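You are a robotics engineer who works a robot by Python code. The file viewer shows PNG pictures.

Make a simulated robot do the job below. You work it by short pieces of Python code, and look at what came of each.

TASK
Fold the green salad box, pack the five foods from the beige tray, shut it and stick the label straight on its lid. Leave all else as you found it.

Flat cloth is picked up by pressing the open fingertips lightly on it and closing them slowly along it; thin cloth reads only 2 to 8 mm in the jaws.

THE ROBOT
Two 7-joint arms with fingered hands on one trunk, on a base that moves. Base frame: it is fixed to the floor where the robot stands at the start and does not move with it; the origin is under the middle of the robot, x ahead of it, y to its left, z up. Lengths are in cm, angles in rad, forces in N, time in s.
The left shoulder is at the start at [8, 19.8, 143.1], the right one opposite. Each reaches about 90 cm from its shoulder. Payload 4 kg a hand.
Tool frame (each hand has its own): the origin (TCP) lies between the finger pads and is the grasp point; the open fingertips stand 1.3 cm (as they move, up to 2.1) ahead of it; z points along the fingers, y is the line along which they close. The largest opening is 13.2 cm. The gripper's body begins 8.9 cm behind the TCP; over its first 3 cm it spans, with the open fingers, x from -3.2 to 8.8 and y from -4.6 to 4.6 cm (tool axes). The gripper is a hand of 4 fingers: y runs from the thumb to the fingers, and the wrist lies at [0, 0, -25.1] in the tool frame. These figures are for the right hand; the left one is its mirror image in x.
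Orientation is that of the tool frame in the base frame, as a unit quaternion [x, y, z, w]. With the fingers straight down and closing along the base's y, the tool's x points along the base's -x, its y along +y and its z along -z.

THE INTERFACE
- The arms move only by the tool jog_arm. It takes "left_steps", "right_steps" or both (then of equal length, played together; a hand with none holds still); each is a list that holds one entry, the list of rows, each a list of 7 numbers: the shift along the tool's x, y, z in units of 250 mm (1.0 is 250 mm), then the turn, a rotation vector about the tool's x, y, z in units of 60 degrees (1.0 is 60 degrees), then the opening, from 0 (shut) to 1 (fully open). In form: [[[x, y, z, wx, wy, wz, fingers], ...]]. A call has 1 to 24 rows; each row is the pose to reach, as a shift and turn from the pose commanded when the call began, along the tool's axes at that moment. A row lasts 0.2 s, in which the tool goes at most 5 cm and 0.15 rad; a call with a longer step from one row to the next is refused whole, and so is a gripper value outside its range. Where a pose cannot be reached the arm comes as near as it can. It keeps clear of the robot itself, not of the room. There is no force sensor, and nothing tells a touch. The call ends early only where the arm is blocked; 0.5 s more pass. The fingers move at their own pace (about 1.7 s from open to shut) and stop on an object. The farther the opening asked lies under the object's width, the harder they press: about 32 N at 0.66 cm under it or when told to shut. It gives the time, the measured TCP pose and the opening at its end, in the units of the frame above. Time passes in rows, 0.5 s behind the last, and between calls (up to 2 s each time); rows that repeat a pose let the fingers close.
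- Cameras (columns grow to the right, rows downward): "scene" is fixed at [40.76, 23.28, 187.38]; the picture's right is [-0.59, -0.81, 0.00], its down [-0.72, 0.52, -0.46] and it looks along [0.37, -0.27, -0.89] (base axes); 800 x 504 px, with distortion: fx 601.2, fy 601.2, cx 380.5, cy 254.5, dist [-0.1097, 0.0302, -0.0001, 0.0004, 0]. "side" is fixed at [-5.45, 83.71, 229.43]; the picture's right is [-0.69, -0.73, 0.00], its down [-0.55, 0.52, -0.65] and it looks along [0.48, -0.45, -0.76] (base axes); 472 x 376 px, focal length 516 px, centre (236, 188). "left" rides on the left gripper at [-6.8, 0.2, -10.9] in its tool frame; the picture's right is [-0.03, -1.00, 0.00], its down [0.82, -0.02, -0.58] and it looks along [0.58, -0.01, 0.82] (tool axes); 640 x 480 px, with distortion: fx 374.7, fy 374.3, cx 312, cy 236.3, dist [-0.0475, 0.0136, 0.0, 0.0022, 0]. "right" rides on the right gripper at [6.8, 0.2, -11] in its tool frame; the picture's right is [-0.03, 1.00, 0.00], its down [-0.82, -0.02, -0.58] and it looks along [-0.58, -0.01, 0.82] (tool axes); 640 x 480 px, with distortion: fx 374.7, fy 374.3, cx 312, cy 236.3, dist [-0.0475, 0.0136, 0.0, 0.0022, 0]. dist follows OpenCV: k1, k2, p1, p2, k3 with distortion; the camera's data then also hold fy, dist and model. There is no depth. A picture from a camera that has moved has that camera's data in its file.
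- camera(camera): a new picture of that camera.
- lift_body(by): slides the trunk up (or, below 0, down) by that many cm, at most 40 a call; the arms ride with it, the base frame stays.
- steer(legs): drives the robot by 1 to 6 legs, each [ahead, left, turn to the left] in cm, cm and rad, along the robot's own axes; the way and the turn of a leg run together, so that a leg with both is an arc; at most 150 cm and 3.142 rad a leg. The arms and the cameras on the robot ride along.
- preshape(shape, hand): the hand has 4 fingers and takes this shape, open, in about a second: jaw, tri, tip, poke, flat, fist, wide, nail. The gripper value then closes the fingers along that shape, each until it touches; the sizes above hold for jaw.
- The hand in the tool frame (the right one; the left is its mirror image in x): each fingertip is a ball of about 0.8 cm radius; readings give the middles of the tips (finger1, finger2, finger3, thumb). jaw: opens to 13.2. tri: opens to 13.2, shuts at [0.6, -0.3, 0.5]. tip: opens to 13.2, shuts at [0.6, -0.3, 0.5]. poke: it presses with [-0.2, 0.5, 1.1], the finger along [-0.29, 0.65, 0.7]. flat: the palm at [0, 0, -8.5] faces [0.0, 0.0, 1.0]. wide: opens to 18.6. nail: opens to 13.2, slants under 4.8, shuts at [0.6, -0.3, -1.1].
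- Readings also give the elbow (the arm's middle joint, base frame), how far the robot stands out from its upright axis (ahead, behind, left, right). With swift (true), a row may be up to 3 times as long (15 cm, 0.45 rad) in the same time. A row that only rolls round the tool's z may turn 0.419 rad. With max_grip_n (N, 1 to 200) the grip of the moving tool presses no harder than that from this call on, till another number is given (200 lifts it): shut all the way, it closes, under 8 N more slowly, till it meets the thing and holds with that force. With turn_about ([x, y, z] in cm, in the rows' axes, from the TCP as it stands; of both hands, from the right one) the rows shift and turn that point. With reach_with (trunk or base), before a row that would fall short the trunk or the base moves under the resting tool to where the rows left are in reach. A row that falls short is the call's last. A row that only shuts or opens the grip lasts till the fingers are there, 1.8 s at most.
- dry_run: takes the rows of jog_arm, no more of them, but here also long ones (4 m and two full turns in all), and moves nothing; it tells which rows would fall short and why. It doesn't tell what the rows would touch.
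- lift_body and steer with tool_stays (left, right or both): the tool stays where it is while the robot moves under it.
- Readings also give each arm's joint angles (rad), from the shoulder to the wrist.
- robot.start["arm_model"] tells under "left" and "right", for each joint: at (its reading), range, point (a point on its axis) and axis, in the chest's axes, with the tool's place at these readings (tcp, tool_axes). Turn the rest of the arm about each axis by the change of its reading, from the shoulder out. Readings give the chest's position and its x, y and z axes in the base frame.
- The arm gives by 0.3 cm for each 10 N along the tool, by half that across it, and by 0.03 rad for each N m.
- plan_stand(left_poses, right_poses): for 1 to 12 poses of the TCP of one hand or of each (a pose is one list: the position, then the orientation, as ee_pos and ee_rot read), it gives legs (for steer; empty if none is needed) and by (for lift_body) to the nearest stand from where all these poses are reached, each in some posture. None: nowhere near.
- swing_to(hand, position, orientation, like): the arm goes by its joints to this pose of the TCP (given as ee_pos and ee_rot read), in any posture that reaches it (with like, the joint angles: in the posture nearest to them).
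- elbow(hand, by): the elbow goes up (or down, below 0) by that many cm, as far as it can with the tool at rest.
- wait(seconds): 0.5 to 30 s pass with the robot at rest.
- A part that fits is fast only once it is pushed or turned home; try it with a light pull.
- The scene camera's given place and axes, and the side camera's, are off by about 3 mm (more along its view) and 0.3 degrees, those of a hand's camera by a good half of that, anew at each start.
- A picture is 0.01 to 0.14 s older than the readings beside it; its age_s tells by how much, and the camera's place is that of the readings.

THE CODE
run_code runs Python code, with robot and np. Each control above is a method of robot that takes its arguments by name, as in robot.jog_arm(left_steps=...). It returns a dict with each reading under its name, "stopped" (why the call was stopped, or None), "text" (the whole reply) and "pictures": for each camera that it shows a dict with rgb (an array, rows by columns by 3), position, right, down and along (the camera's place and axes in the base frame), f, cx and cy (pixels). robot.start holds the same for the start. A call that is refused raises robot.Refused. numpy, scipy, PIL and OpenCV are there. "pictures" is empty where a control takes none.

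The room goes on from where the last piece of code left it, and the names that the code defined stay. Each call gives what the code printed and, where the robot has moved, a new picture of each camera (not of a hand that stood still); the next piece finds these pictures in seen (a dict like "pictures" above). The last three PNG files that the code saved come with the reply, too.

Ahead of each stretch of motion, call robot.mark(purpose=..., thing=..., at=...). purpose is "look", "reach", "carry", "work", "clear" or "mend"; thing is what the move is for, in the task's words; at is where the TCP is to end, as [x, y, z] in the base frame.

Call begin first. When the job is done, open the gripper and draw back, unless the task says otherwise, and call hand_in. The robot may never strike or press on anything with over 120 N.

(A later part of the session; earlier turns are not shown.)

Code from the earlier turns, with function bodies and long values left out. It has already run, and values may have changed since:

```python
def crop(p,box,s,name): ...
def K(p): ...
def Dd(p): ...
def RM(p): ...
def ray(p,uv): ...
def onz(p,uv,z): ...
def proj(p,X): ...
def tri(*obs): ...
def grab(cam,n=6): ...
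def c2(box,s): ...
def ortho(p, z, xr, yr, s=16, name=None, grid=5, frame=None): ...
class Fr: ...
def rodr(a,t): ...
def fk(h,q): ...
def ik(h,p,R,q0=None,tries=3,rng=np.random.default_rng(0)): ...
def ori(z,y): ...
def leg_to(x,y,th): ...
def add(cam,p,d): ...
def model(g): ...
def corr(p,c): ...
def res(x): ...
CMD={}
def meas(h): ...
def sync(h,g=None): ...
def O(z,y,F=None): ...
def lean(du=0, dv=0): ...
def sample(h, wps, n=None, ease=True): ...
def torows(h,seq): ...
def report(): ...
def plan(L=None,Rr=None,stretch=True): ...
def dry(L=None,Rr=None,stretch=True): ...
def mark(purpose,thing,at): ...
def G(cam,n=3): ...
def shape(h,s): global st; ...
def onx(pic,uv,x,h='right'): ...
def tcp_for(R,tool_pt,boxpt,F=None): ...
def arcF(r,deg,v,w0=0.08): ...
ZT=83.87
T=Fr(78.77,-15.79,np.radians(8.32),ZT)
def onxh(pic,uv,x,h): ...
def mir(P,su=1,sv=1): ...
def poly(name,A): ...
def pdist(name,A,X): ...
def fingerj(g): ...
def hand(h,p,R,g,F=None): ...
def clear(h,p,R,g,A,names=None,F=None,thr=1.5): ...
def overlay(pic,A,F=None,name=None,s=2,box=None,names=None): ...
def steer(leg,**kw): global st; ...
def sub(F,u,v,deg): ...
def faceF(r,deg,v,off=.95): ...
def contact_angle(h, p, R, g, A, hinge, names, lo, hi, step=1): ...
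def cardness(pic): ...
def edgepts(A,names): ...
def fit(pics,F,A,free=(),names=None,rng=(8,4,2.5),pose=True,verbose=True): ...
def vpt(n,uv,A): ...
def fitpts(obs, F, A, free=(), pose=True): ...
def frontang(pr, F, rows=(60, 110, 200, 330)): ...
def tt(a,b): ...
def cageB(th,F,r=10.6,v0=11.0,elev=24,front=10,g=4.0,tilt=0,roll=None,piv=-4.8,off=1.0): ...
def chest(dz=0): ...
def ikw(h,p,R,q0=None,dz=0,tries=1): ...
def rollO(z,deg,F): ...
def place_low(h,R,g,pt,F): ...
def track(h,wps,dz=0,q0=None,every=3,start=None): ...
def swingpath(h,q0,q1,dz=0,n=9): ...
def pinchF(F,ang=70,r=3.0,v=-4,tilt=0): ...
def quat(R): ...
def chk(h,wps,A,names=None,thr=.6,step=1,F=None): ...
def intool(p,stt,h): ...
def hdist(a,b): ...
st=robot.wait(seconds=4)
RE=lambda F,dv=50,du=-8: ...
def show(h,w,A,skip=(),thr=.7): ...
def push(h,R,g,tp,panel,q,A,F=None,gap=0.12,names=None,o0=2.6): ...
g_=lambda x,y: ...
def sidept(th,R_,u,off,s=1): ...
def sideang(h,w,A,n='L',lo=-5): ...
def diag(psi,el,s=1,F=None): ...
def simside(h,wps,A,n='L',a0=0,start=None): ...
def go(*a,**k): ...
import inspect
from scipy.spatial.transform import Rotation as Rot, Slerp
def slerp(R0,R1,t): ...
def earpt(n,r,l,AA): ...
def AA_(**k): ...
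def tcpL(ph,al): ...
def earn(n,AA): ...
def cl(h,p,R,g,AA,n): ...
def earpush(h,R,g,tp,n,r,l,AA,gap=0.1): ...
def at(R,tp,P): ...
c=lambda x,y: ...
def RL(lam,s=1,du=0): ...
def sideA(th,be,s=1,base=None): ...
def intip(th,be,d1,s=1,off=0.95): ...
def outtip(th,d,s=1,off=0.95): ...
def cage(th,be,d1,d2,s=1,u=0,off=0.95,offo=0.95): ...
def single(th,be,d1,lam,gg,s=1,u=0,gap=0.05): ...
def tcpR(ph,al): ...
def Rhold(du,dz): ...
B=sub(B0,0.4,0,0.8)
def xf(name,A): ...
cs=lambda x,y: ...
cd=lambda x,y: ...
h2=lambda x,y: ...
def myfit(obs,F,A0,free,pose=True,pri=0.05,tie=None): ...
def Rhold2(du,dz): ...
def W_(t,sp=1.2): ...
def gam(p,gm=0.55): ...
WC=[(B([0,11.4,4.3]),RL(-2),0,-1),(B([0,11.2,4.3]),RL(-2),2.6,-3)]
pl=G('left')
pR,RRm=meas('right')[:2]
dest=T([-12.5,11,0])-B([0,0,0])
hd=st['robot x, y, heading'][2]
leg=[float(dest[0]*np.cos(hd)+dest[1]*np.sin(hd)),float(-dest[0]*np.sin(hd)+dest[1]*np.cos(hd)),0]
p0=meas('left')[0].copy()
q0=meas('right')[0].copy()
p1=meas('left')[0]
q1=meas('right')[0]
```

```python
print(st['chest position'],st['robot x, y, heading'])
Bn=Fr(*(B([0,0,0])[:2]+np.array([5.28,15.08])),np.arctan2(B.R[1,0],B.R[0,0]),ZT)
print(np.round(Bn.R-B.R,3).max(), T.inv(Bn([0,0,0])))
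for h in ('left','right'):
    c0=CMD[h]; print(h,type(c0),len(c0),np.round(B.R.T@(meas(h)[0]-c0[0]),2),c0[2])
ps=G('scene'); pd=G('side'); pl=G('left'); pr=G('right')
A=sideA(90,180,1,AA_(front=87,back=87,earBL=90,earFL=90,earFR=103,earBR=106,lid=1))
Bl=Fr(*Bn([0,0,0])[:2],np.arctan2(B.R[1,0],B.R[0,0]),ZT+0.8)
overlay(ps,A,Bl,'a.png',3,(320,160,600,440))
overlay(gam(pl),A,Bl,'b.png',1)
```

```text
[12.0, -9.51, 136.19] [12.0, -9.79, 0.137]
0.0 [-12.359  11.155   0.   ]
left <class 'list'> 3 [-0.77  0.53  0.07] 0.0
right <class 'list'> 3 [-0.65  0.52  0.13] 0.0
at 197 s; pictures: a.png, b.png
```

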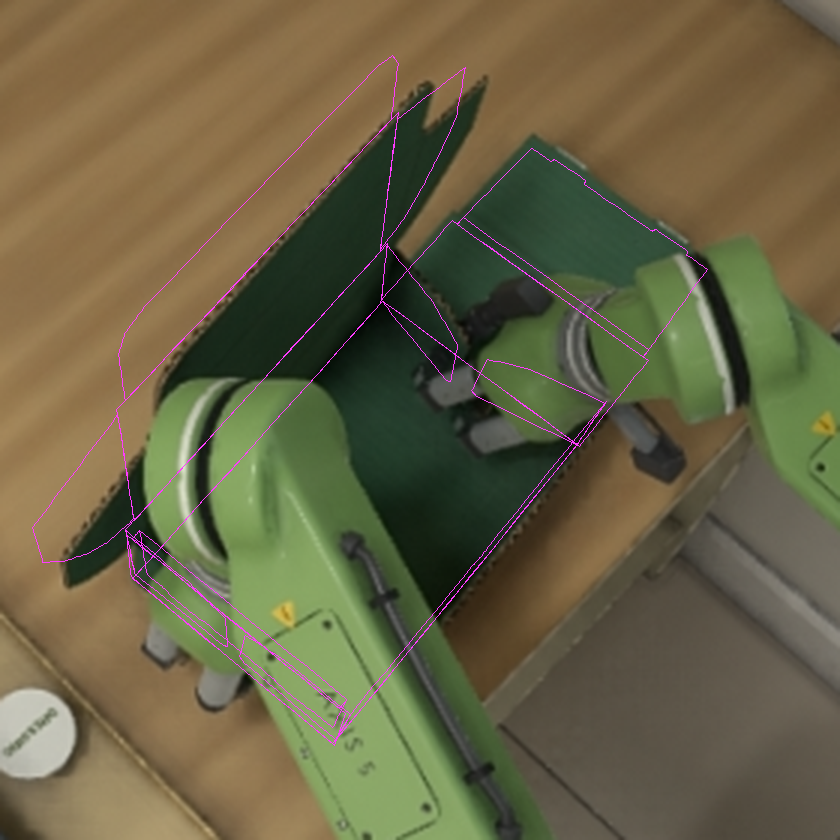

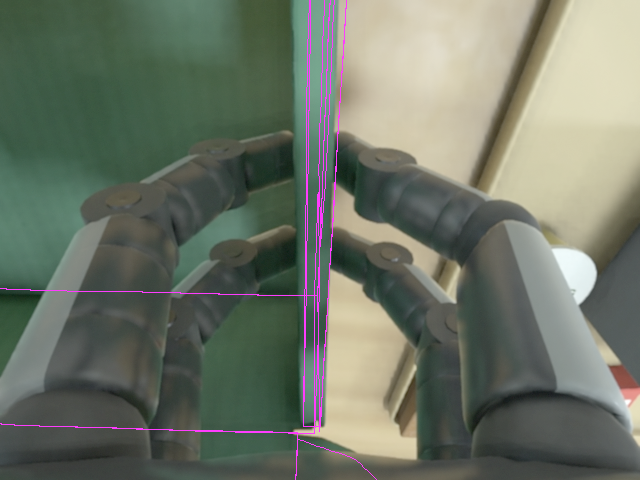

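```python
for h in ('left','right'):
    sync(h,0)
    CMD[h][0]=CMD[h][0]-B.d([-0.1,0.05,0.12])
B=Bn
am=robot.start['arm_model']
for h in ('left','right'):
    print(h,[ (np.round(j['range'],2).tolist(),np.round(j['axis'],2).tolist()) for j in am[h]['joints']] if 'joints' in am[h] else am[h])
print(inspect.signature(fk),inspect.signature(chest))
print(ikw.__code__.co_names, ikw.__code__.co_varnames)
```

```text
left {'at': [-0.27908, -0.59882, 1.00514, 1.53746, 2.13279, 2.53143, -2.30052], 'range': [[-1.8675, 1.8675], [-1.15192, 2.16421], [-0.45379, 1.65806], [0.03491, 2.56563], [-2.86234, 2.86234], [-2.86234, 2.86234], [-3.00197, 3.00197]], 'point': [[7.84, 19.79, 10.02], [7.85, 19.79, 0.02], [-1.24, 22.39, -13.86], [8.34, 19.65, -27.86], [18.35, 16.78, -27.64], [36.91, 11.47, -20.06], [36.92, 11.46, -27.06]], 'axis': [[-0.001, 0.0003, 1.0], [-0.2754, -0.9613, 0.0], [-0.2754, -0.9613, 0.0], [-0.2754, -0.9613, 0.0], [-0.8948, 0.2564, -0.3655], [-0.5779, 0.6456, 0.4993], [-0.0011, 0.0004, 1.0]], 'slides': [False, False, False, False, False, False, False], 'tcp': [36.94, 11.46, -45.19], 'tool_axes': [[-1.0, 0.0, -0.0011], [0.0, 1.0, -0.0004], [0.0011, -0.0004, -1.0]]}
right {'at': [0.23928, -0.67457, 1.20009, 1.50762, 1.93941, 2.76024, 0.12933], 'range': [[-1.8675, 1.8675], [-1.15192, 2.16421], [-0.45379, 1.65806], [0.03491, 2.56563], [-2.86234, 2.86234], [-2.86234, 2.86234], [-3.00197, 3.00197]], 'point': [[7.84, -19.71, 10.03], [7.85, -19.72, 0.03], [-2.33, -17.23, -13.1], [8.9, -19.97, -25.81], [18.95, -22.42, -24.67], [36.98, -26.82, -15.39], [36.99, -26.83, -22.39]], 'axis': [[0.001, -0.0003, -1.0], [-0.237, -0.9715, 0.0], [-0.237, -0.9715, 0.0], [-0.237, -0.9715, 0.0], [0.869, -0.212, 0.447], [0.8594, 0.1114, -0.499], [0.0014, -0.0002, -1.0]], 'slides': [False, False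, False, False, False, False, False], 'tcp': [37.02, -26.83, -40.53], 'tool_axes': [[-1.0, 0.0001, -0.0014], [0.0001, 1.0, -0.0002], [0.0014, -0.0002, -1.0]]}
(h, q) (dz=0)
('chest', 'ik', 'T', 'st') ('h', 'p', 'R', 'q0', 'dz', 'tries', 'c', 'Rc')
at 197 s; pictures: none, as the robot has not moved
```

```python
qR=np.array(st['right_joint angles']); qL=np.array(st['left_joint angles'])
print(qR,qL, np.round(B.inv(np.array(st['chest position'])),1))
def shifted(p,R,dx,dy,dth):
    # target as seen if the base moved by dx,dy (B axes) and turned dth
    c=np.array(st['chest position']); c2=c+B.d([dx,dy,0]); Q=Rot.from_euler('z',-dth,degrees=True).as_matrix()
    return c+Q@(p-c2), Q@R
poses=[('scoop',B([0,-25,4]),RL(33,-1)),('mid',B([0,-22,10]),RL(50,-1)),('cage',B([0,-11.2,9.7]),RL(49,-1)),('end',B([0,-11.6,4]),RL(0,-1))]
for mv in [(0,0,0),(0,-15,0),(0,-20,20)]:
  for q0 in (qR,np.array([0,0,1,.8,0.7,-2.2,0.4]),np.array([0,0,1,.8,-0.7,-2.2,2.4]),np.array([0,0,1,.8,-0.7,2.2,0.4])):
    o=[]
    for nm,p,R in poses:
        pp,RR_=shifted(p,R,*mv)
        e,q=ikw('right',pp,RR_,q0)
        o.append('%s %.2f %s'%(nm,e,np.round(q[[0,4,5,6]],2)))
    print(mv,' | '.join(o))
```

```text
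[-0.126 -0.182  0.412  1.641  2.616  1.658  1.119] [-0.278 -0.061  1.005  0.81   0.764 -2.183 -0.438] [-52.2   9.3  52.3]
(0, 0, 0) scoop 0.00 [0.44 2.78 2.35 0.23] | mid 0.00 [0.48 2.83 2.63 0.07] | cage 0.95 [0.29 2.83 2.7  0.3 ] | end 0.00 [-0.08  2.31  2.29  0.72]
(0, 0, 0) scoop 0.00 [ 0.44  1.33 -2.27 -1.24] | mid 0.00 [ 0.48  1.77 -2.53 -1.02] | cage 0.00 [ 0.3   1.75 -2.41 -0.89] | end 0.00 [-0.08  0.77 -2.19 -0.81]
(0, 0, 0) scoop 23.77 [ 0.42  1.71 -0.57  2.97] | mid 26.48 [ 0.62  1.71 -1.47  2.97] | cage 25.00 [-0.04  2.35 -0.47  2.97] | end 0.00 [-0.08  2.6   1.76  1.02]
(0, 0, 0) scoop 8.72 [ 0.54 -2.83  1.7   0.33] | mid 7.17 [ 0.54 -2.83  2.01  0.31] | cage 4.48 [ 0.33 -2.83  1.95  0.49] | end 0.00 [-0.08  2.3   2.3   0.72]
(0, -15, 0) scoop 0.00 [0.17 2.83 2.38 0.55] | mid 2.01 [0.21 2.83 2.71 0.38] | cage 4.54 [-0.05  2.83  2.59  0.71] | end 0.00 [-0.4   2.33  2.26  1.06]
(0, -15, 0) scoop 0.00 [ 0.17  1.34 -2.2  -0.99] | mid 0.00 [ 0.22  1.73 -2.35 -0.86] | cage 0.00 [-0.01  1.58 -2.11 -0.83] | end 0.00 [-0.4   0.74 -2.13 -0.53]
(0, -15, 0) scoop 21.59 [-0.12  2.14 -0.2   2.97] | mid 26.77 [ 0.28  2.06 -1.41  2.97] | cage 25.86 [-0.05  2.36 -1.26  2.97] | end 0.00 [-0.4   2.47  2.02  1.2 ]
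(0, -15, 0) scoop 5.95 [ 0.24 -2.83  1.62  0.62] | mid 3.21 [ 0.25 -2.83  1.94  0.56] | cage 0.63 [-0.   -2.83  1.81  0.8 ] | end 0.00 [-0.4   2.33  2.25  1.07]
(0, -20, 20) scoop 0.00 [0.52 2.8  2.42 0.54] | mid 0.73 [0.58 2.83 2.79 0.38] | cage 3.87 [0.27 2.83 2.65 0.74] | end 0.00 [-0.13  2.25  2.37  1.07]
(0, -20, 20) scoop 0.00 [ 0.52  1.41 -2.3  -0.89] | mid 0.00 [ 0.58  1.81 -2.44 -0.75] | cage 0.00 [ 0.31  1.61 -2.14 -0.74] | end 0.00 [-0.13  0.79 -2.23 -0.39]
(0, -20, 20) scoop 0.00 [0.52 2.83 2.38 0.55] | mid 0.73 [0.58 2.83 2.79 0.38] | cage 3.87 [0.27 2.83 2.65 0.74] | end 0.00 [-0.13  2.39  2.17  1.2 ]
(0, -20, 20) scoop 5.77 [ 0.6  -2.83  1.61  0.59] | mid 3.23 [ 0.6  -2.83  1.93  0.53] | cage 0.48 [ 0.32 -2.83  1.81  0.83] | end 0.00 [-0.13  2.23  2.41  1.04]
at 197 s; pictures: none, as the robot has not moved
```

```python
import io,contextlib
def qdry(L,Rr):
    with contextlib.redirect_stdout(io.StringIO()):
        r=dry(L,Rr)
    return r['text'].split('\n')[0][:150]
for nm,p in [('scoop',[0,-25,4]),('mid',[0,-22,10]),('hi',[0,-15,13]),('cage',[0,-11.2,9.7])]:
    for dz in (0,-8,6):
        o=[]
        for lam in (30,35,40,45,50):
            for du in (0,):
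                e,q=ikw('right',B(p),RL(lam,-1,du),qR,dz)
                o.append('%d: %.2f %s'%(lam,e,np.round(q[[4,5]],2)))
        print(nm,dz,' | '.join(o))
for lam in (33,40,45):
    print(lam,qdry(None,[(B([0,-14,14]),RL(0,-1),3,5),(B([0,-25,10]),RL(lam,-1),3,5),(B([0,-11.2,9.7]),RL(lam,-1),3,5)]))
```

```text
scoop 0 30: 0.00 [2.74 2.35] | 35: 0.00 [2.81 2.34] | 40: 0.27 [2.83 2.39] | 45: 1.33 [2.83 2.43] | 50: 2.38 [2.83 2.48]
scoop -8 30: 0.00 [2.56 2.62] | 35: 0.00 [2.61 2.64] | 40: 0.00 [2.67 2.66] | 45: 0.00 [2.72 2.67] | 50: 0.00 [2.78 2.67]
scoop 6 30: 0.84 [2.83 2.13] | 35: 2.00 [2.83 2.18] | 40: 3.14 [2.83 2.24] | 45: 4.25 [2.83 2.29] | 50: 5.35 [2.83 2.34]
mid 0 30: 0.00 [2.6  2.58] | 35: 0.00 [2.66 2.6 ] | 40: 0.00 [2.72 2.61] | 45: 0.00 [2.78 2.62] | 50: 0.00 [2.83 2.63]
mid -8 30: 0.00 [2.5  2.72] | 35: 0.00 [2.55 2.74] | 40: 0.00 [2.61 2.76] | 45: 0.00 [2.66 2.78] | 50: 0.00 [2.71 2.81]
mid 6 30: 0.00 [2.74 2.36] | 35: 0.00 [2.81 2.37] | 40: 0.19 [2.83 2.43] | 45: 1.20 [2.83 2.47] | 50: 2.19 [2.83 2.52]
hi 0 30: 0.00 [2.58 2.65] | 35: 0.00 [2.65 2.67] | 40: 0.00 [2.72 2.68] | 45: 0.00 [2.78 2.7 ] | 50: 0.00 [2.83 2.73]
hi -8 30: 0.00 [2.5  2.76] | 35: 0.00 [2.56 2.78] | 40: 0.00 [2.63 2.81] | 45: 0.00 [2.68 2.83] | 50: 0.00 [2.76 2.83]
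hi 6 30: 0.00 [2.71 2.47] | 35: 0.00 [2.78 2.47] | 40: 0.00 [2.83 2.51] | 45: 0.53 [2.83 2.59] | 50: 1.41 [2.83 2.65]
cage 0 30: 0.00 [2.68 2.53] | 35: 0.00 [2.76 2.54] | 40: 0.00 [2.83 2.55] | 45: 0.23 [2.83 2.66] | 50: 1.12 [2.83 2.71]
cage -8 30: 0.00 [2.54 2.72] | 35: 0.00 [2.62 2.74] | 40: 0.00 [2.69 2.76] | 45: 0.00 [2.76 2.78] | 50: 0.00 [2.83 2.8 ]
cage 6 30: 0.00 [2.82 2.31] | 35: 0.35 [2.83 2.4 ] | 40: 1.45 [2.83 2.46] | 45: 2.48 [2.83 2.51] | 50: 3.45 [2.83 2.57]
33 every row is in reach
40 every row is in reach
45 every row is in reach
at 197 s; pictures: scene, side
```

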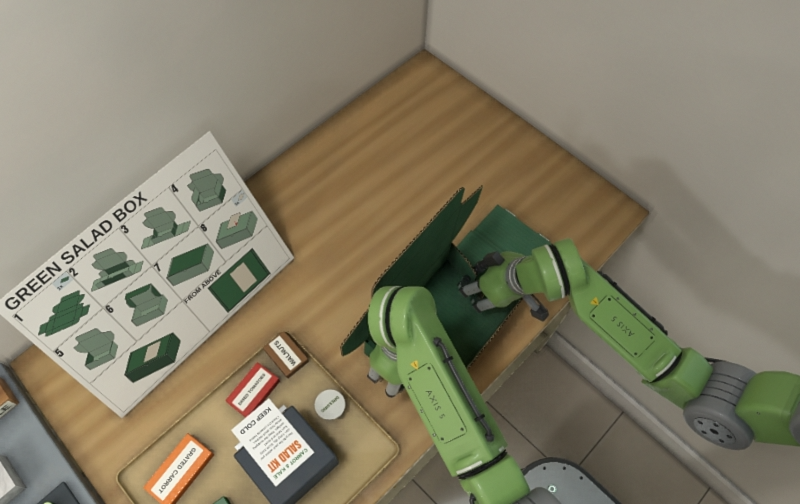

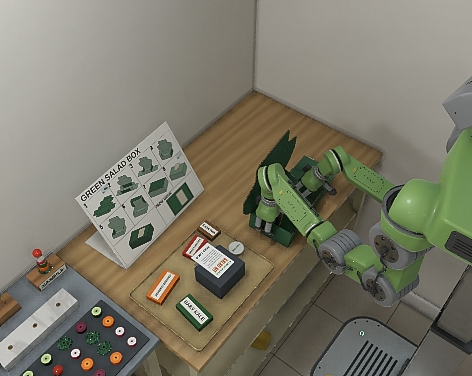

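```python
print(np.round(B.inv(meas('left')[0]),2),np.round(B.inv(meas('right')[0]),2))
def RS(lam,du=0): return RL(lam,-1,du)
def lowtip(lam,gg,P):   # place the outer (thumb) fork's tips
    R=RS(lam); return (B(np.array(P)-(B.R.T@R)@np.array([0,-gg/2-.8,.5])),R,gg)
pr0=B.inv(CMD['right'][0]); Rr0=CMD['right'][1]
pl0=B.inv(CMD['left'][0])
WLa=[(B([pl0[0],12.05,3.85]),RL(6.5),0,-4)]
WRa=[(B(pr0+[0,0.4,1.45]),Rr0,0,-4)]
WRb=[(B(pr0+[0,-1.0,1.9]),Rr0,3.5,-3),(B([0,-13,7]),slerp(Rr0,RS(10),.25),4.5,1.5),(B([-1,-14.5,13]),slerp(Rr0,RS(10),.7),5,3),(B([0,-22,12]),RS(22),5.5,3.5),lowtip(33,5.5,[0,-29.8,6])+(3,),lowtip(33,5.5,[0,-29.6,2.6])+(2,)]
a=AA_(roll=-6.5,rpiv=12.1,earFR=68,earBR=66,front=86,back=86)
CMDs={h:list(CMD[h]) for h in CMD}
for w in WRb: print(np.round(B.inv(w[0]),1),clear('right',w[0],w[1],w[2],a,thr=1.2))
print(qdry(WLa,WRa), qdry(None,WRa+WRb))
print(np.round(T.inv(WRb[-1][0]-WRb[-1][1][:,2]*25.1),1))
```

```text
[-0.14 11.72  5.27] [  0.16 -10.32   3.43]
[  0.3 -11.4   5.2] {'base': (0.53, 'F3.0'), 'earFR': (-0.8, 'T2.8'), 'earBR': (-0.81, 'T3.0'), 'outR': (-0.03, 'T3.0')}
[  0. -13.   7.] {'earFR': (1.14, 'T3.0'), 'earBR': (1.16, 'T3.0')}
[ -1.  -14.5  13. ] {}
[  0. -22.  12.] {}
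[  0.  -27.1   8.4] {}
[  0.  -26.9   5. ] {}
every row is in reach every row is in reach
[ -8.8 -29.3  26. ]
at 197 s; pictures: scene, side
```

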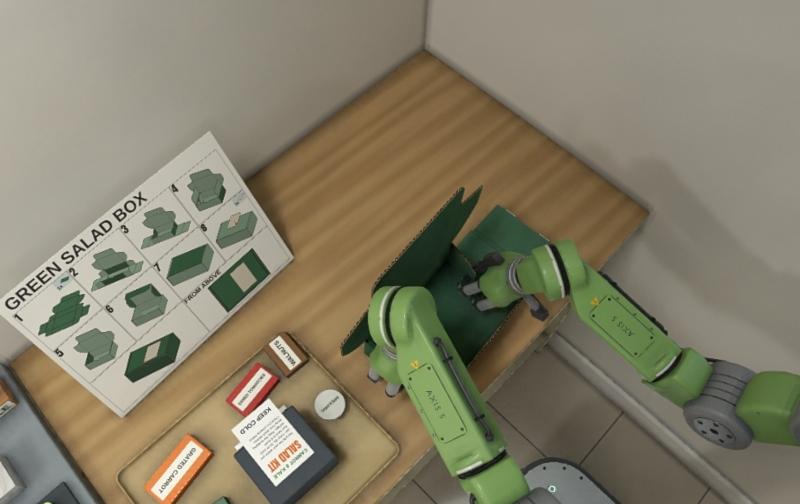

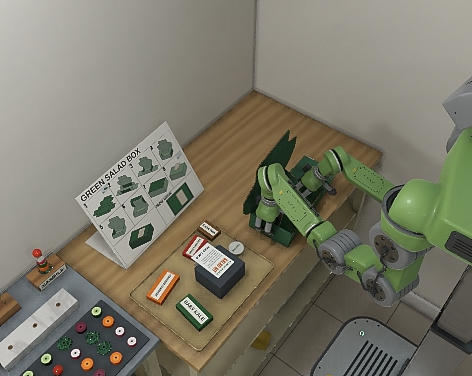

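```python
mark('carry','green salad box',WLa[-1][0])
go(WLa,WRa,rep=False)
WRb[0]=(B(pr0+[0,-0.6,2.2]),Rr0,3.8,-3)
mark('reach','right side panel of the box',WRb[-1][0])
go(None,WRb)
ps=G('scene'); pd=G('side'); pl=G('left'); pr=G('right')
a=AA_(roll=-6.5,rpiv=12.1,earFR=68,earBR=66,front=86,back=86,outR=-2)
B3,A3=fit([ps,pd,pr],B,a,free=('front','back','lid','roll','outR'))
overlay(ps,A3,B3,'a.png',3,(320,140,620,440))
overlay(pr,A3,B3,'b.png',2)
```

```text
left tcp [-0.07 11.71  4.55] err [-0.03 -0.34  0.7 ] rot [ 0.2  0.6 -0.1] w 0.71 q [-0.21 -0.08  0.99  0.83  0.84 -2.12 -0.52]
   tips [[-1.91, 10.65, 4.16], [1.73, 10.77, 4.24], [1.69, 12.66, 4.0], [-1.99, 12.53, 4.06]]
right tcp [ -0.38 -26.94   4.95] err [-0.38 -0.05 -0.  ] rot [0.2 0.2 0.1] w 5.5 q [0.47 0.56 0.29 0.72 2.75 2.38 0.18]
   tips [[-2.18, -23.76, 6.39], [1.46, -23.81, 6.4], [1.43, -29.62, 2.56], [-2.24, -29.68, 2.56]]
clock 202.4 stopped None trunk [-77.1, 6.9]
fit [-0.23 -0.25  1.62 96.94 86.69  1.71 -1.63  3.14] n [204, 216, 35] med 0.204
at 202 s; pictures: scene, right, left, side, a.png, b.png
```

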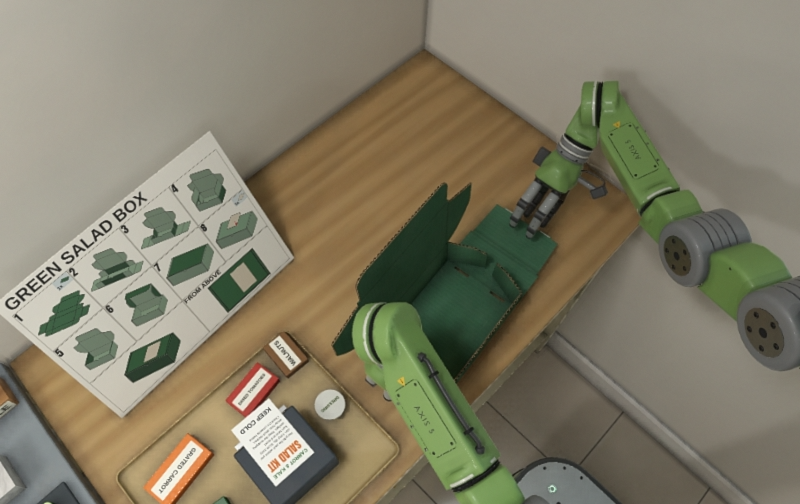

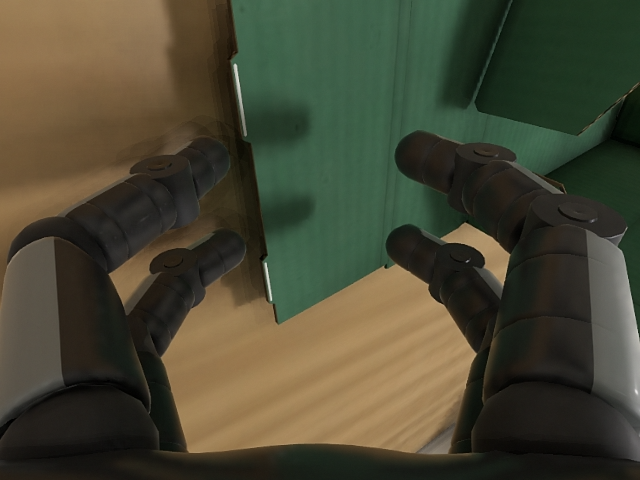

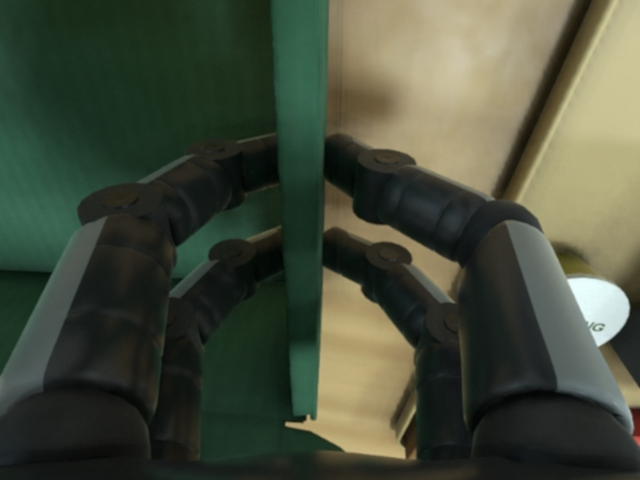

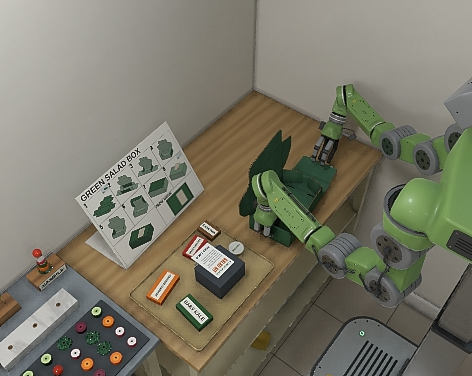

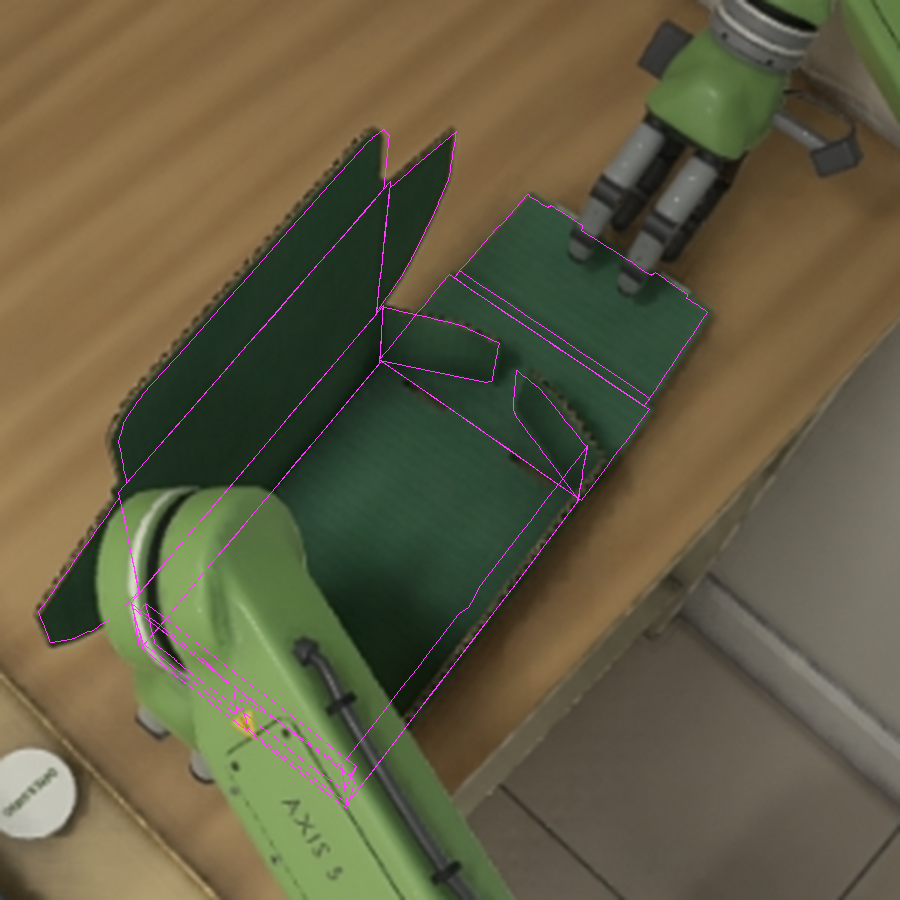

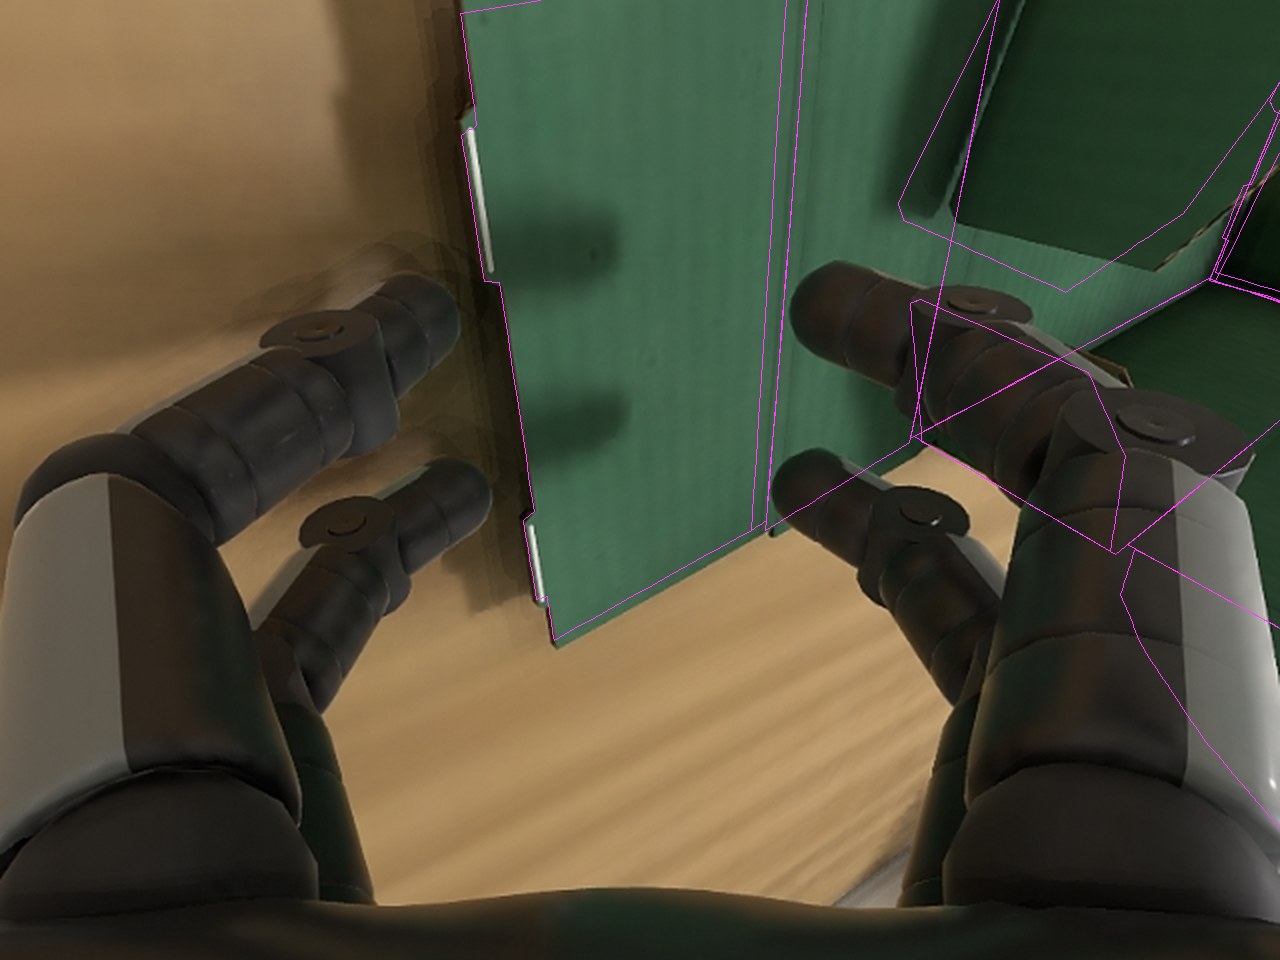

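```python
crop(ps,(400,170,580,350),5,'a.png')
crop(gam(pr),(400,0,640,240),4,'b.png')
crop(gam(pl),(0,200,400,480),2,'c.png')
```

```text
at 202 s; pictures: a.png, b.png, c.png
```

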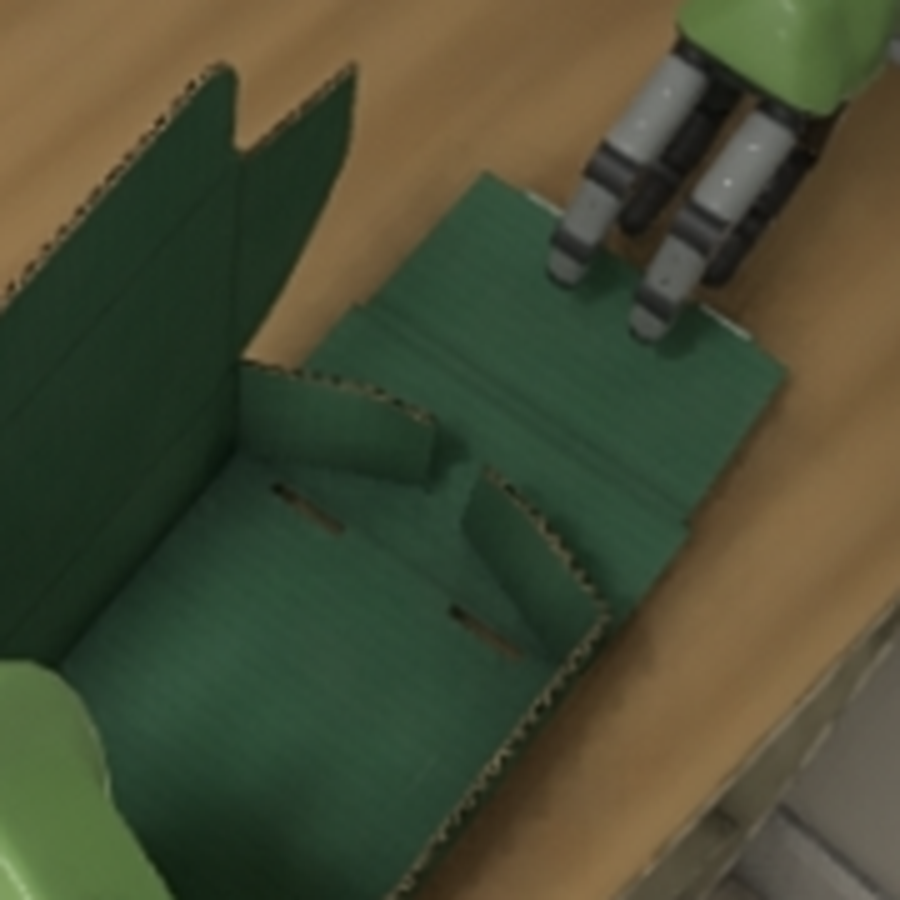

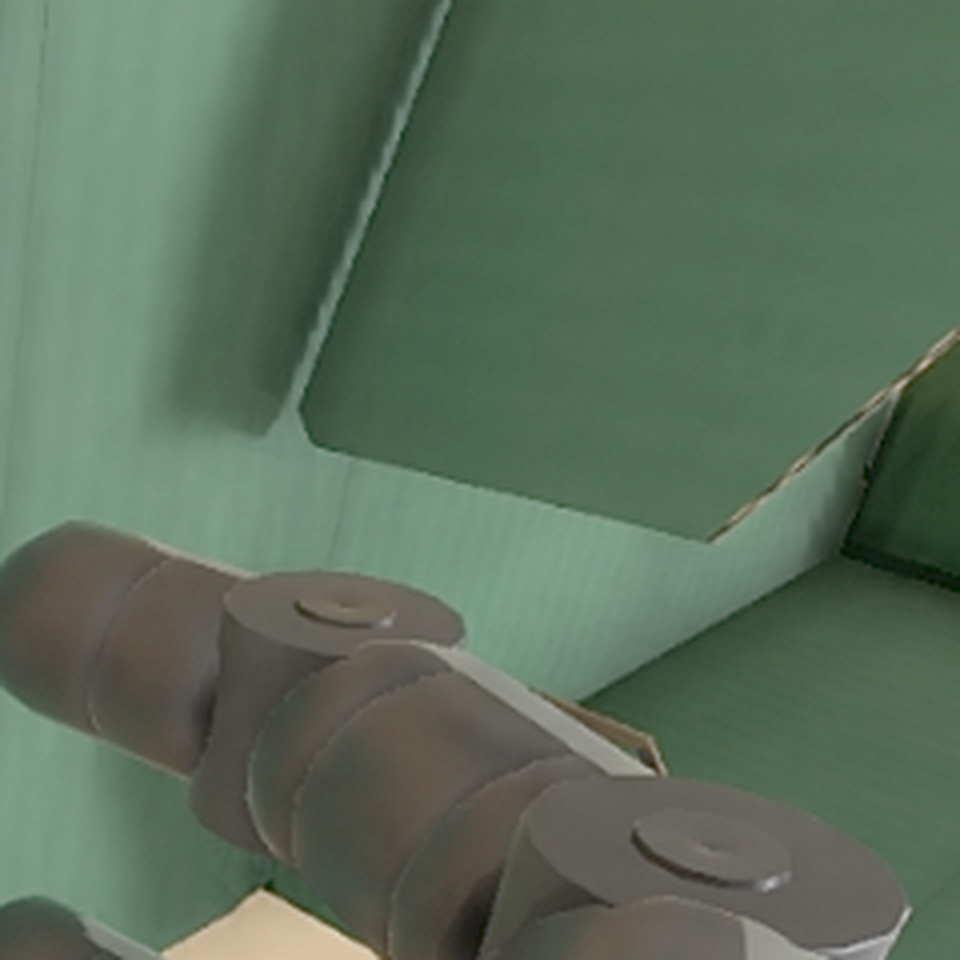

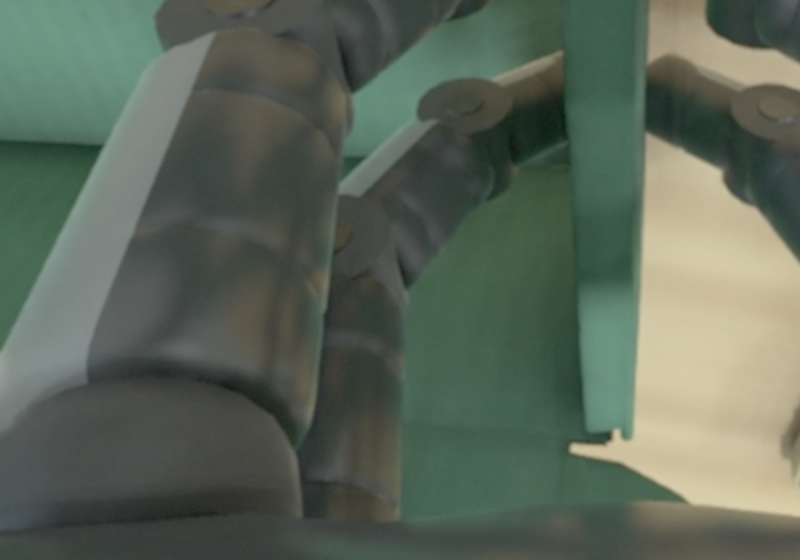

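```python
cs=lambda x,y:(400+x/5-.4,170+y/5-.4); cr=lambda x,y:(400+x/4-.375,y/4-.375)
print('tip rear',np.round(B.inv(tri((ps,cs(487,171)),(pr,h2(556,648)))[0] if isinstance(tri((ps,cs(487,171)),(pr,h2(556,648))),tuple) else tri((ps,cs(487,171)),(pr,h2(556,648)))),2))
obs=[(ps,'inR',(7.15,-27.45),cs(487,171)),(ps,'inR',(-7.15,-27.45),cs(790,372)),(ps,'outR',(7.7,-19.55),cs(356,304)),(ps,'outR',(-7.7,-19.55),cs(692,526)),
(ps,'base',(5.7,-11.3),cs(276,487)),(ps,'base',(2.5,-11.3),cs(344,530)),(ps,'base',(-2.5,-11.3),cs(453,611)),(ps,'base',(-5.7,-11.3),cs(523,656)),
(ps,'earBR',(13.3,-18.95),cs(436,421)),(ps,'earFR',(-13.3,-18.95),cs(484,468)),(ps,'front',(-15.12,-11.5),cs(610,612)),(ps,'back',(15.05,-11.5),cs(240,361)),(ps,'dustR',(27,-17.55),cs(354,65)),(ps,'lid',(29.95,-11.1),cs(241,155)),
(pr,'inR',(7.15,-27.45),h2(556,648)),(pr,'outR',(7.7,-19.55),h2(772,538)),(pr,'earFR',(-13.3,-18.95),cr(712,542)),(pr,'earFR',(-8.3,-18.95),cr(314,444)),(pr,'earFR',(-7.9,-18.6),cr(298,408)),(pr,'base',(7.55,-12),cr(262,888)),(pr,'base',(7.45,11.2),cr(843,548)),(pr,'earBR',(13.3,-18.95),cr(655,738)),
(pl,'outL',(7.7,19.55),(314,418))]
B5,A5=myfit(obs,B,a,['roll','front','back','lid','outR','earFR','earBR'])
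print(np.round(vpt('inR',(0,-27.45),A5),2),np.round(B.inv(B5(vpt('inR',(0,-27.45),A5))),2))
overlay(pr,A5,B5,'b.png',1)
```

```text
tip rear [  7.27 -27.55   2.49]
[-0.55 -0.4   1.72] {'roll': np.float64(-3.4), 'front': np.float64(89.4), 'back': np.float64(86.9), 'lid': np.float64(0.4), 'outR': np.float64(-0.3), 'earFR': np.float64(69.4), 'earBR': np.float64(66.8)}
[-0.8 -0.5  0.3 -0.6  0.1 -0.4  0.1  0.3 -0.6 -0.3 -0.3  0.7 -0.  -0.1  0.3  0.9  0.6 -0.2  0.1 -0.8 -0.6  0.2 -0.1  0.3  0.4 -0.3  0.1 -0.4 -0.3 -0.4  0.4
 -1.   0.   0.3  0.2  0.2  0.2  0.5 -1.  -0.8 -6.5 -0.3  0.4  0.   0.6 -0.3]
[  0.   -27.38   2.35] [  0.27 -27.76   2.35]
at 202 s; pictures: b.png
```

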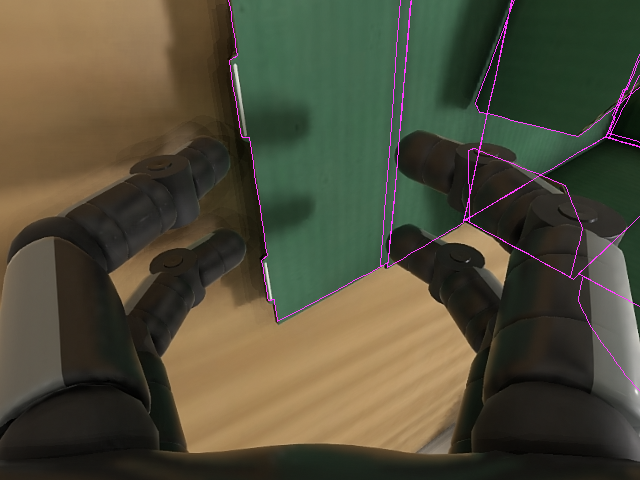

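```python
Bold=B
WLa=[(Bold([pl0[0],12.45,3.75]),RL(10),0,-3)]
B=B5; A=dict(A5); A.update(roll=0,outR=0)
ER=B.d([0.3,0.05,0])
WRa=[lowtip(33,5.5,[0,-28.9,1.5])+(-3,),lowtip(33,5.5,[0,-25.9,1.4])+(-3,)]
WRa=[(w[0]+ER,)+w[1:] for w in WRa]
mark('reach','right side panel of the box',WRa[-1][0])
go(WLa,WRa,stretch=False)
ps=G('scene'); pr=G('right')
a=AA_(roll=-6,rpiv=12.1)
overlay(ps,a,B,'a.png',3,(320,140,620,440))
overlay(pr,a,B,'b.png',2)
```

```text
left tcp [ 0.89 12.43  4.55] err [-0.01 -0.4   0.8 ] rot [ 0.1  0.3 -0.2] w 0.69 q [-0.17 -0.11  1.    0.86  0.89 -2.1  -0.57]
   tips [[-0.99, 11.4, 4.22], [2.65, 11.41, 4.31], [2.67, 13.29, 3.95], [-1.01, 13.28, 4.0]]
right tcp [  0.05 -23.23   3.93] err [-0.25 -0.09  0.18] rot [ 0.2 -0.  -0. ] w 5.5 q [0.41 0.52 0.28 0.76 2.78 2.35 0.23]
   tips [[-1.75, -20.04, 5.36], [1.89, -20.1, 5.38], [1.86, -25.92, 1.55], [-1.81, -25.97, 1.54]]
clock 204.1 stopped None trunk [-77.1, 6.9]
at 204 s; pictures: scene, right, left, side, a.png, b.png
```

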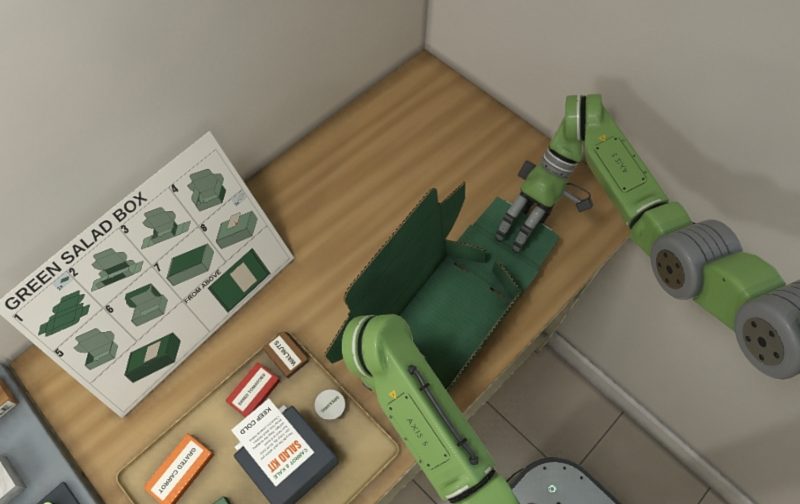

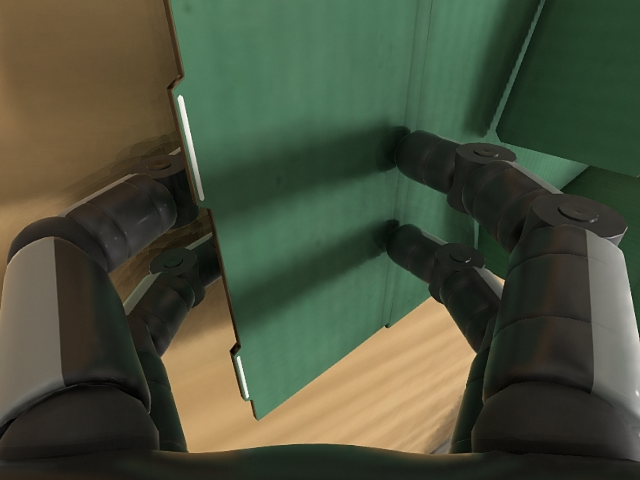

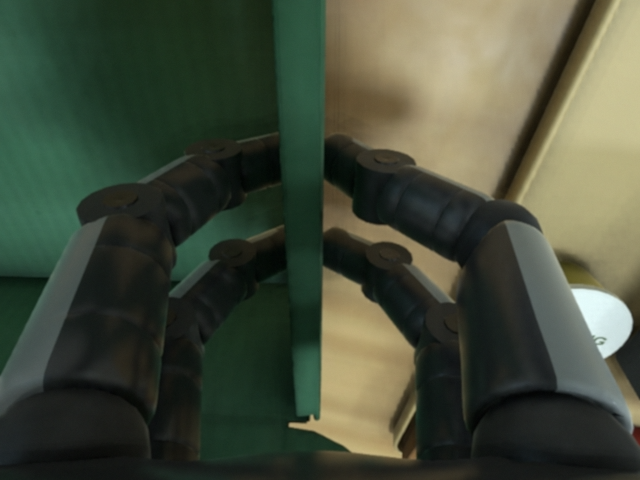

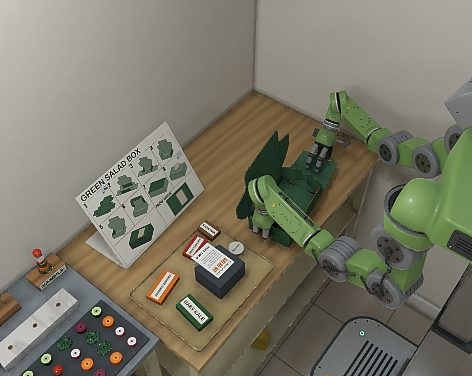

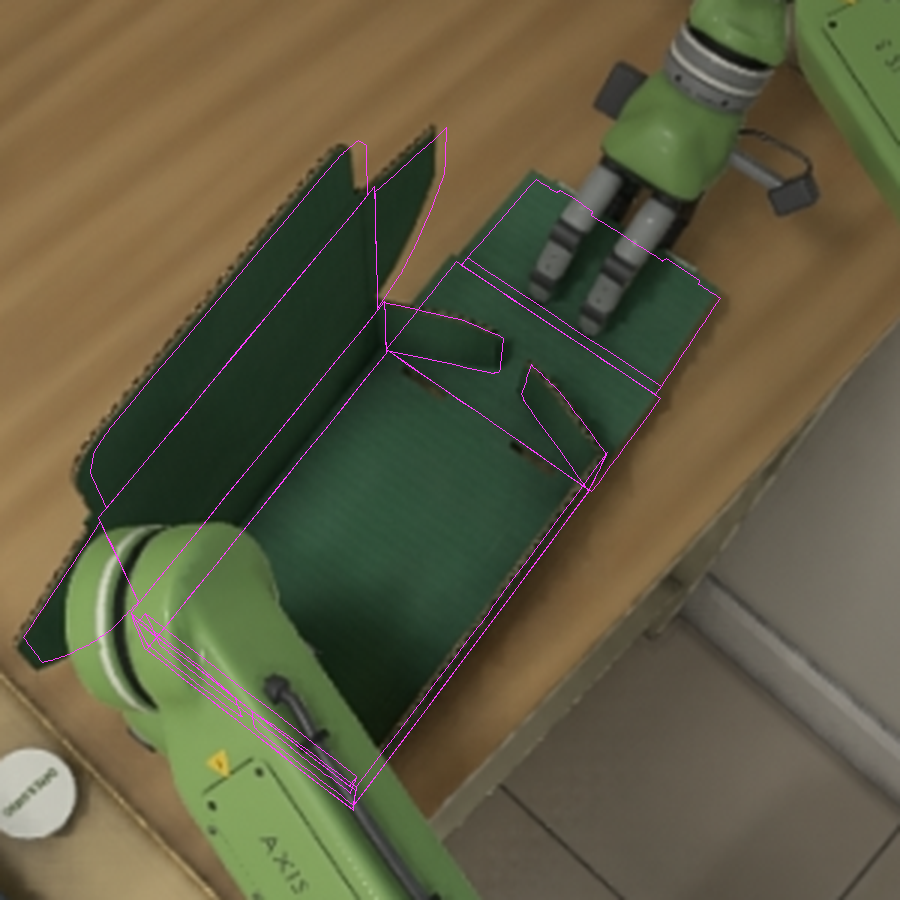

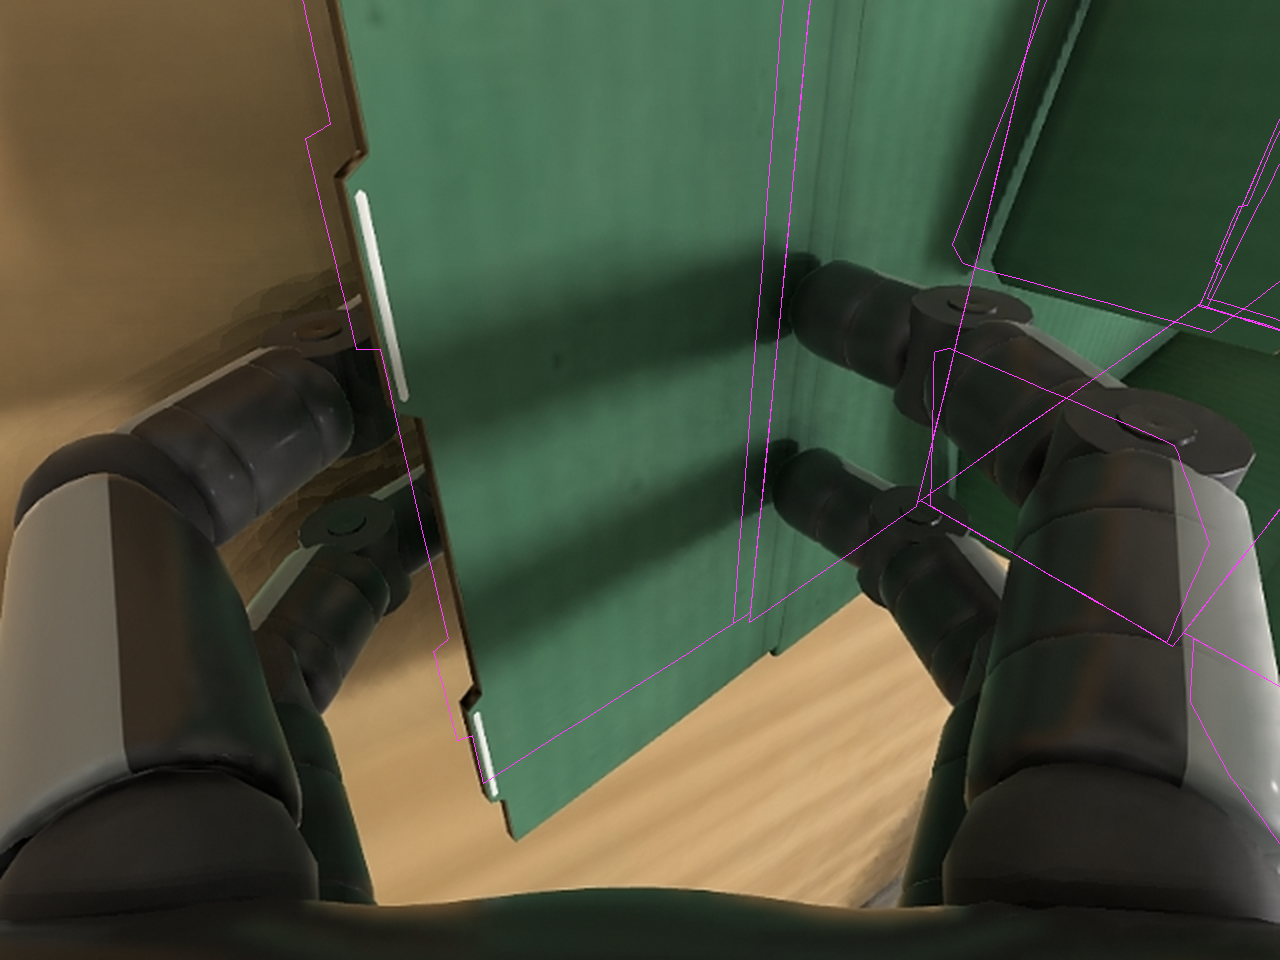

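```python
def hookpose(vt,ht,vf,hf,u=0):
    dv=vt-vf; dh=hf-ht; lam=np.degrees(np.arctan2(dh,dv)); gg=np.hypot(dv,dh)-1.6
    R=RL(lam); c=np.array([u,(vt+vf)/2,(ht+hf)/2])-(B.R.T@R)[:,2]*0.5
    return (B(c),R,gg)
H0=hookpose(-4.15,1.2,-16.4,4.3)
R0L=O(lean(0,0),[0,-1,0],Bold)
WLb=[(Bold([pl0[0],11.7,4.2]),R0L,0,-4),(Bold([pl0[0],11.7,4.5]),R0L,4.2,-3),(B([0.4,11.5,10.5]),RL(0),5,3),(B([0.2,0,12.5]),RL(7),8.5,4),(H0[0]+[0,0,7.5],H0[1],H0[2],3.5)]
WRb=[lowtip(33,4.0,[0,-25.9,1.45])]
WRb=[(WRb[0][0]+ER,)+WRb[0][1:]+(-4,)]
a=AA_(outR=12)
chk('left',WLb[2:],a)
print(qdry(WLb,None))
mark('reach','right ears of the box',WLb[-1][0])
go(WLb[:2],None,rep=False)
go(WLb[2:],WRb,stretch=False)
ps=G('scene'); pd=G('side'); pl=G('left'); pr=G('right')
overlay(ps,a,B,'a.png',3,(320,140,620,440))
overlay(gam(pl,.7),a,B,'b.png',2)
overlay(pr,a,B,'c.png',1)
```

```text
0 [ 0.7 12.4  5.9] {'earFL': (0.11, 'F3.0'), 'earBL': (0.18, 'F3.0'), 'outL': (0.31, 'F3.0'), 'inL': (-0.34, 'F3.0')}
every row is in reach
left tcp [ -0.43 -10.25  10.67] err [-0.43 -0.09 -0.06] rot [ 0.4 -0.1  0.1] w 10.58 q [-0.57  0.31  0.86  0.59  0.82 -1.95 -0.22]
   tips [[-2.16, -16.53, 11.72], [1.3, -16.48, 11.71], [1.35, -4.26, 8.66], [-2.36, -4.29, 8.55]]
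right tcp [  0.06 -23.71   3.4 ] err [-0.24  0.06  0.01] rot [0.3 0.1 0. ] w 4.1 q [0.42 0.54 0.29 0.72 2.79 2.33 0.23]
   tips [[-1.81, -21.03, 4.52], [1.89, -21.09, 4.49], [1.88, -25.8, 1.4], [-1.8, -25.76, 1.47]]
clock 208.9 stopped None trunk [-77.1, 6.9]
at 209 s; pictures: scene, right, left, side, a.png, b.png, c.png
```

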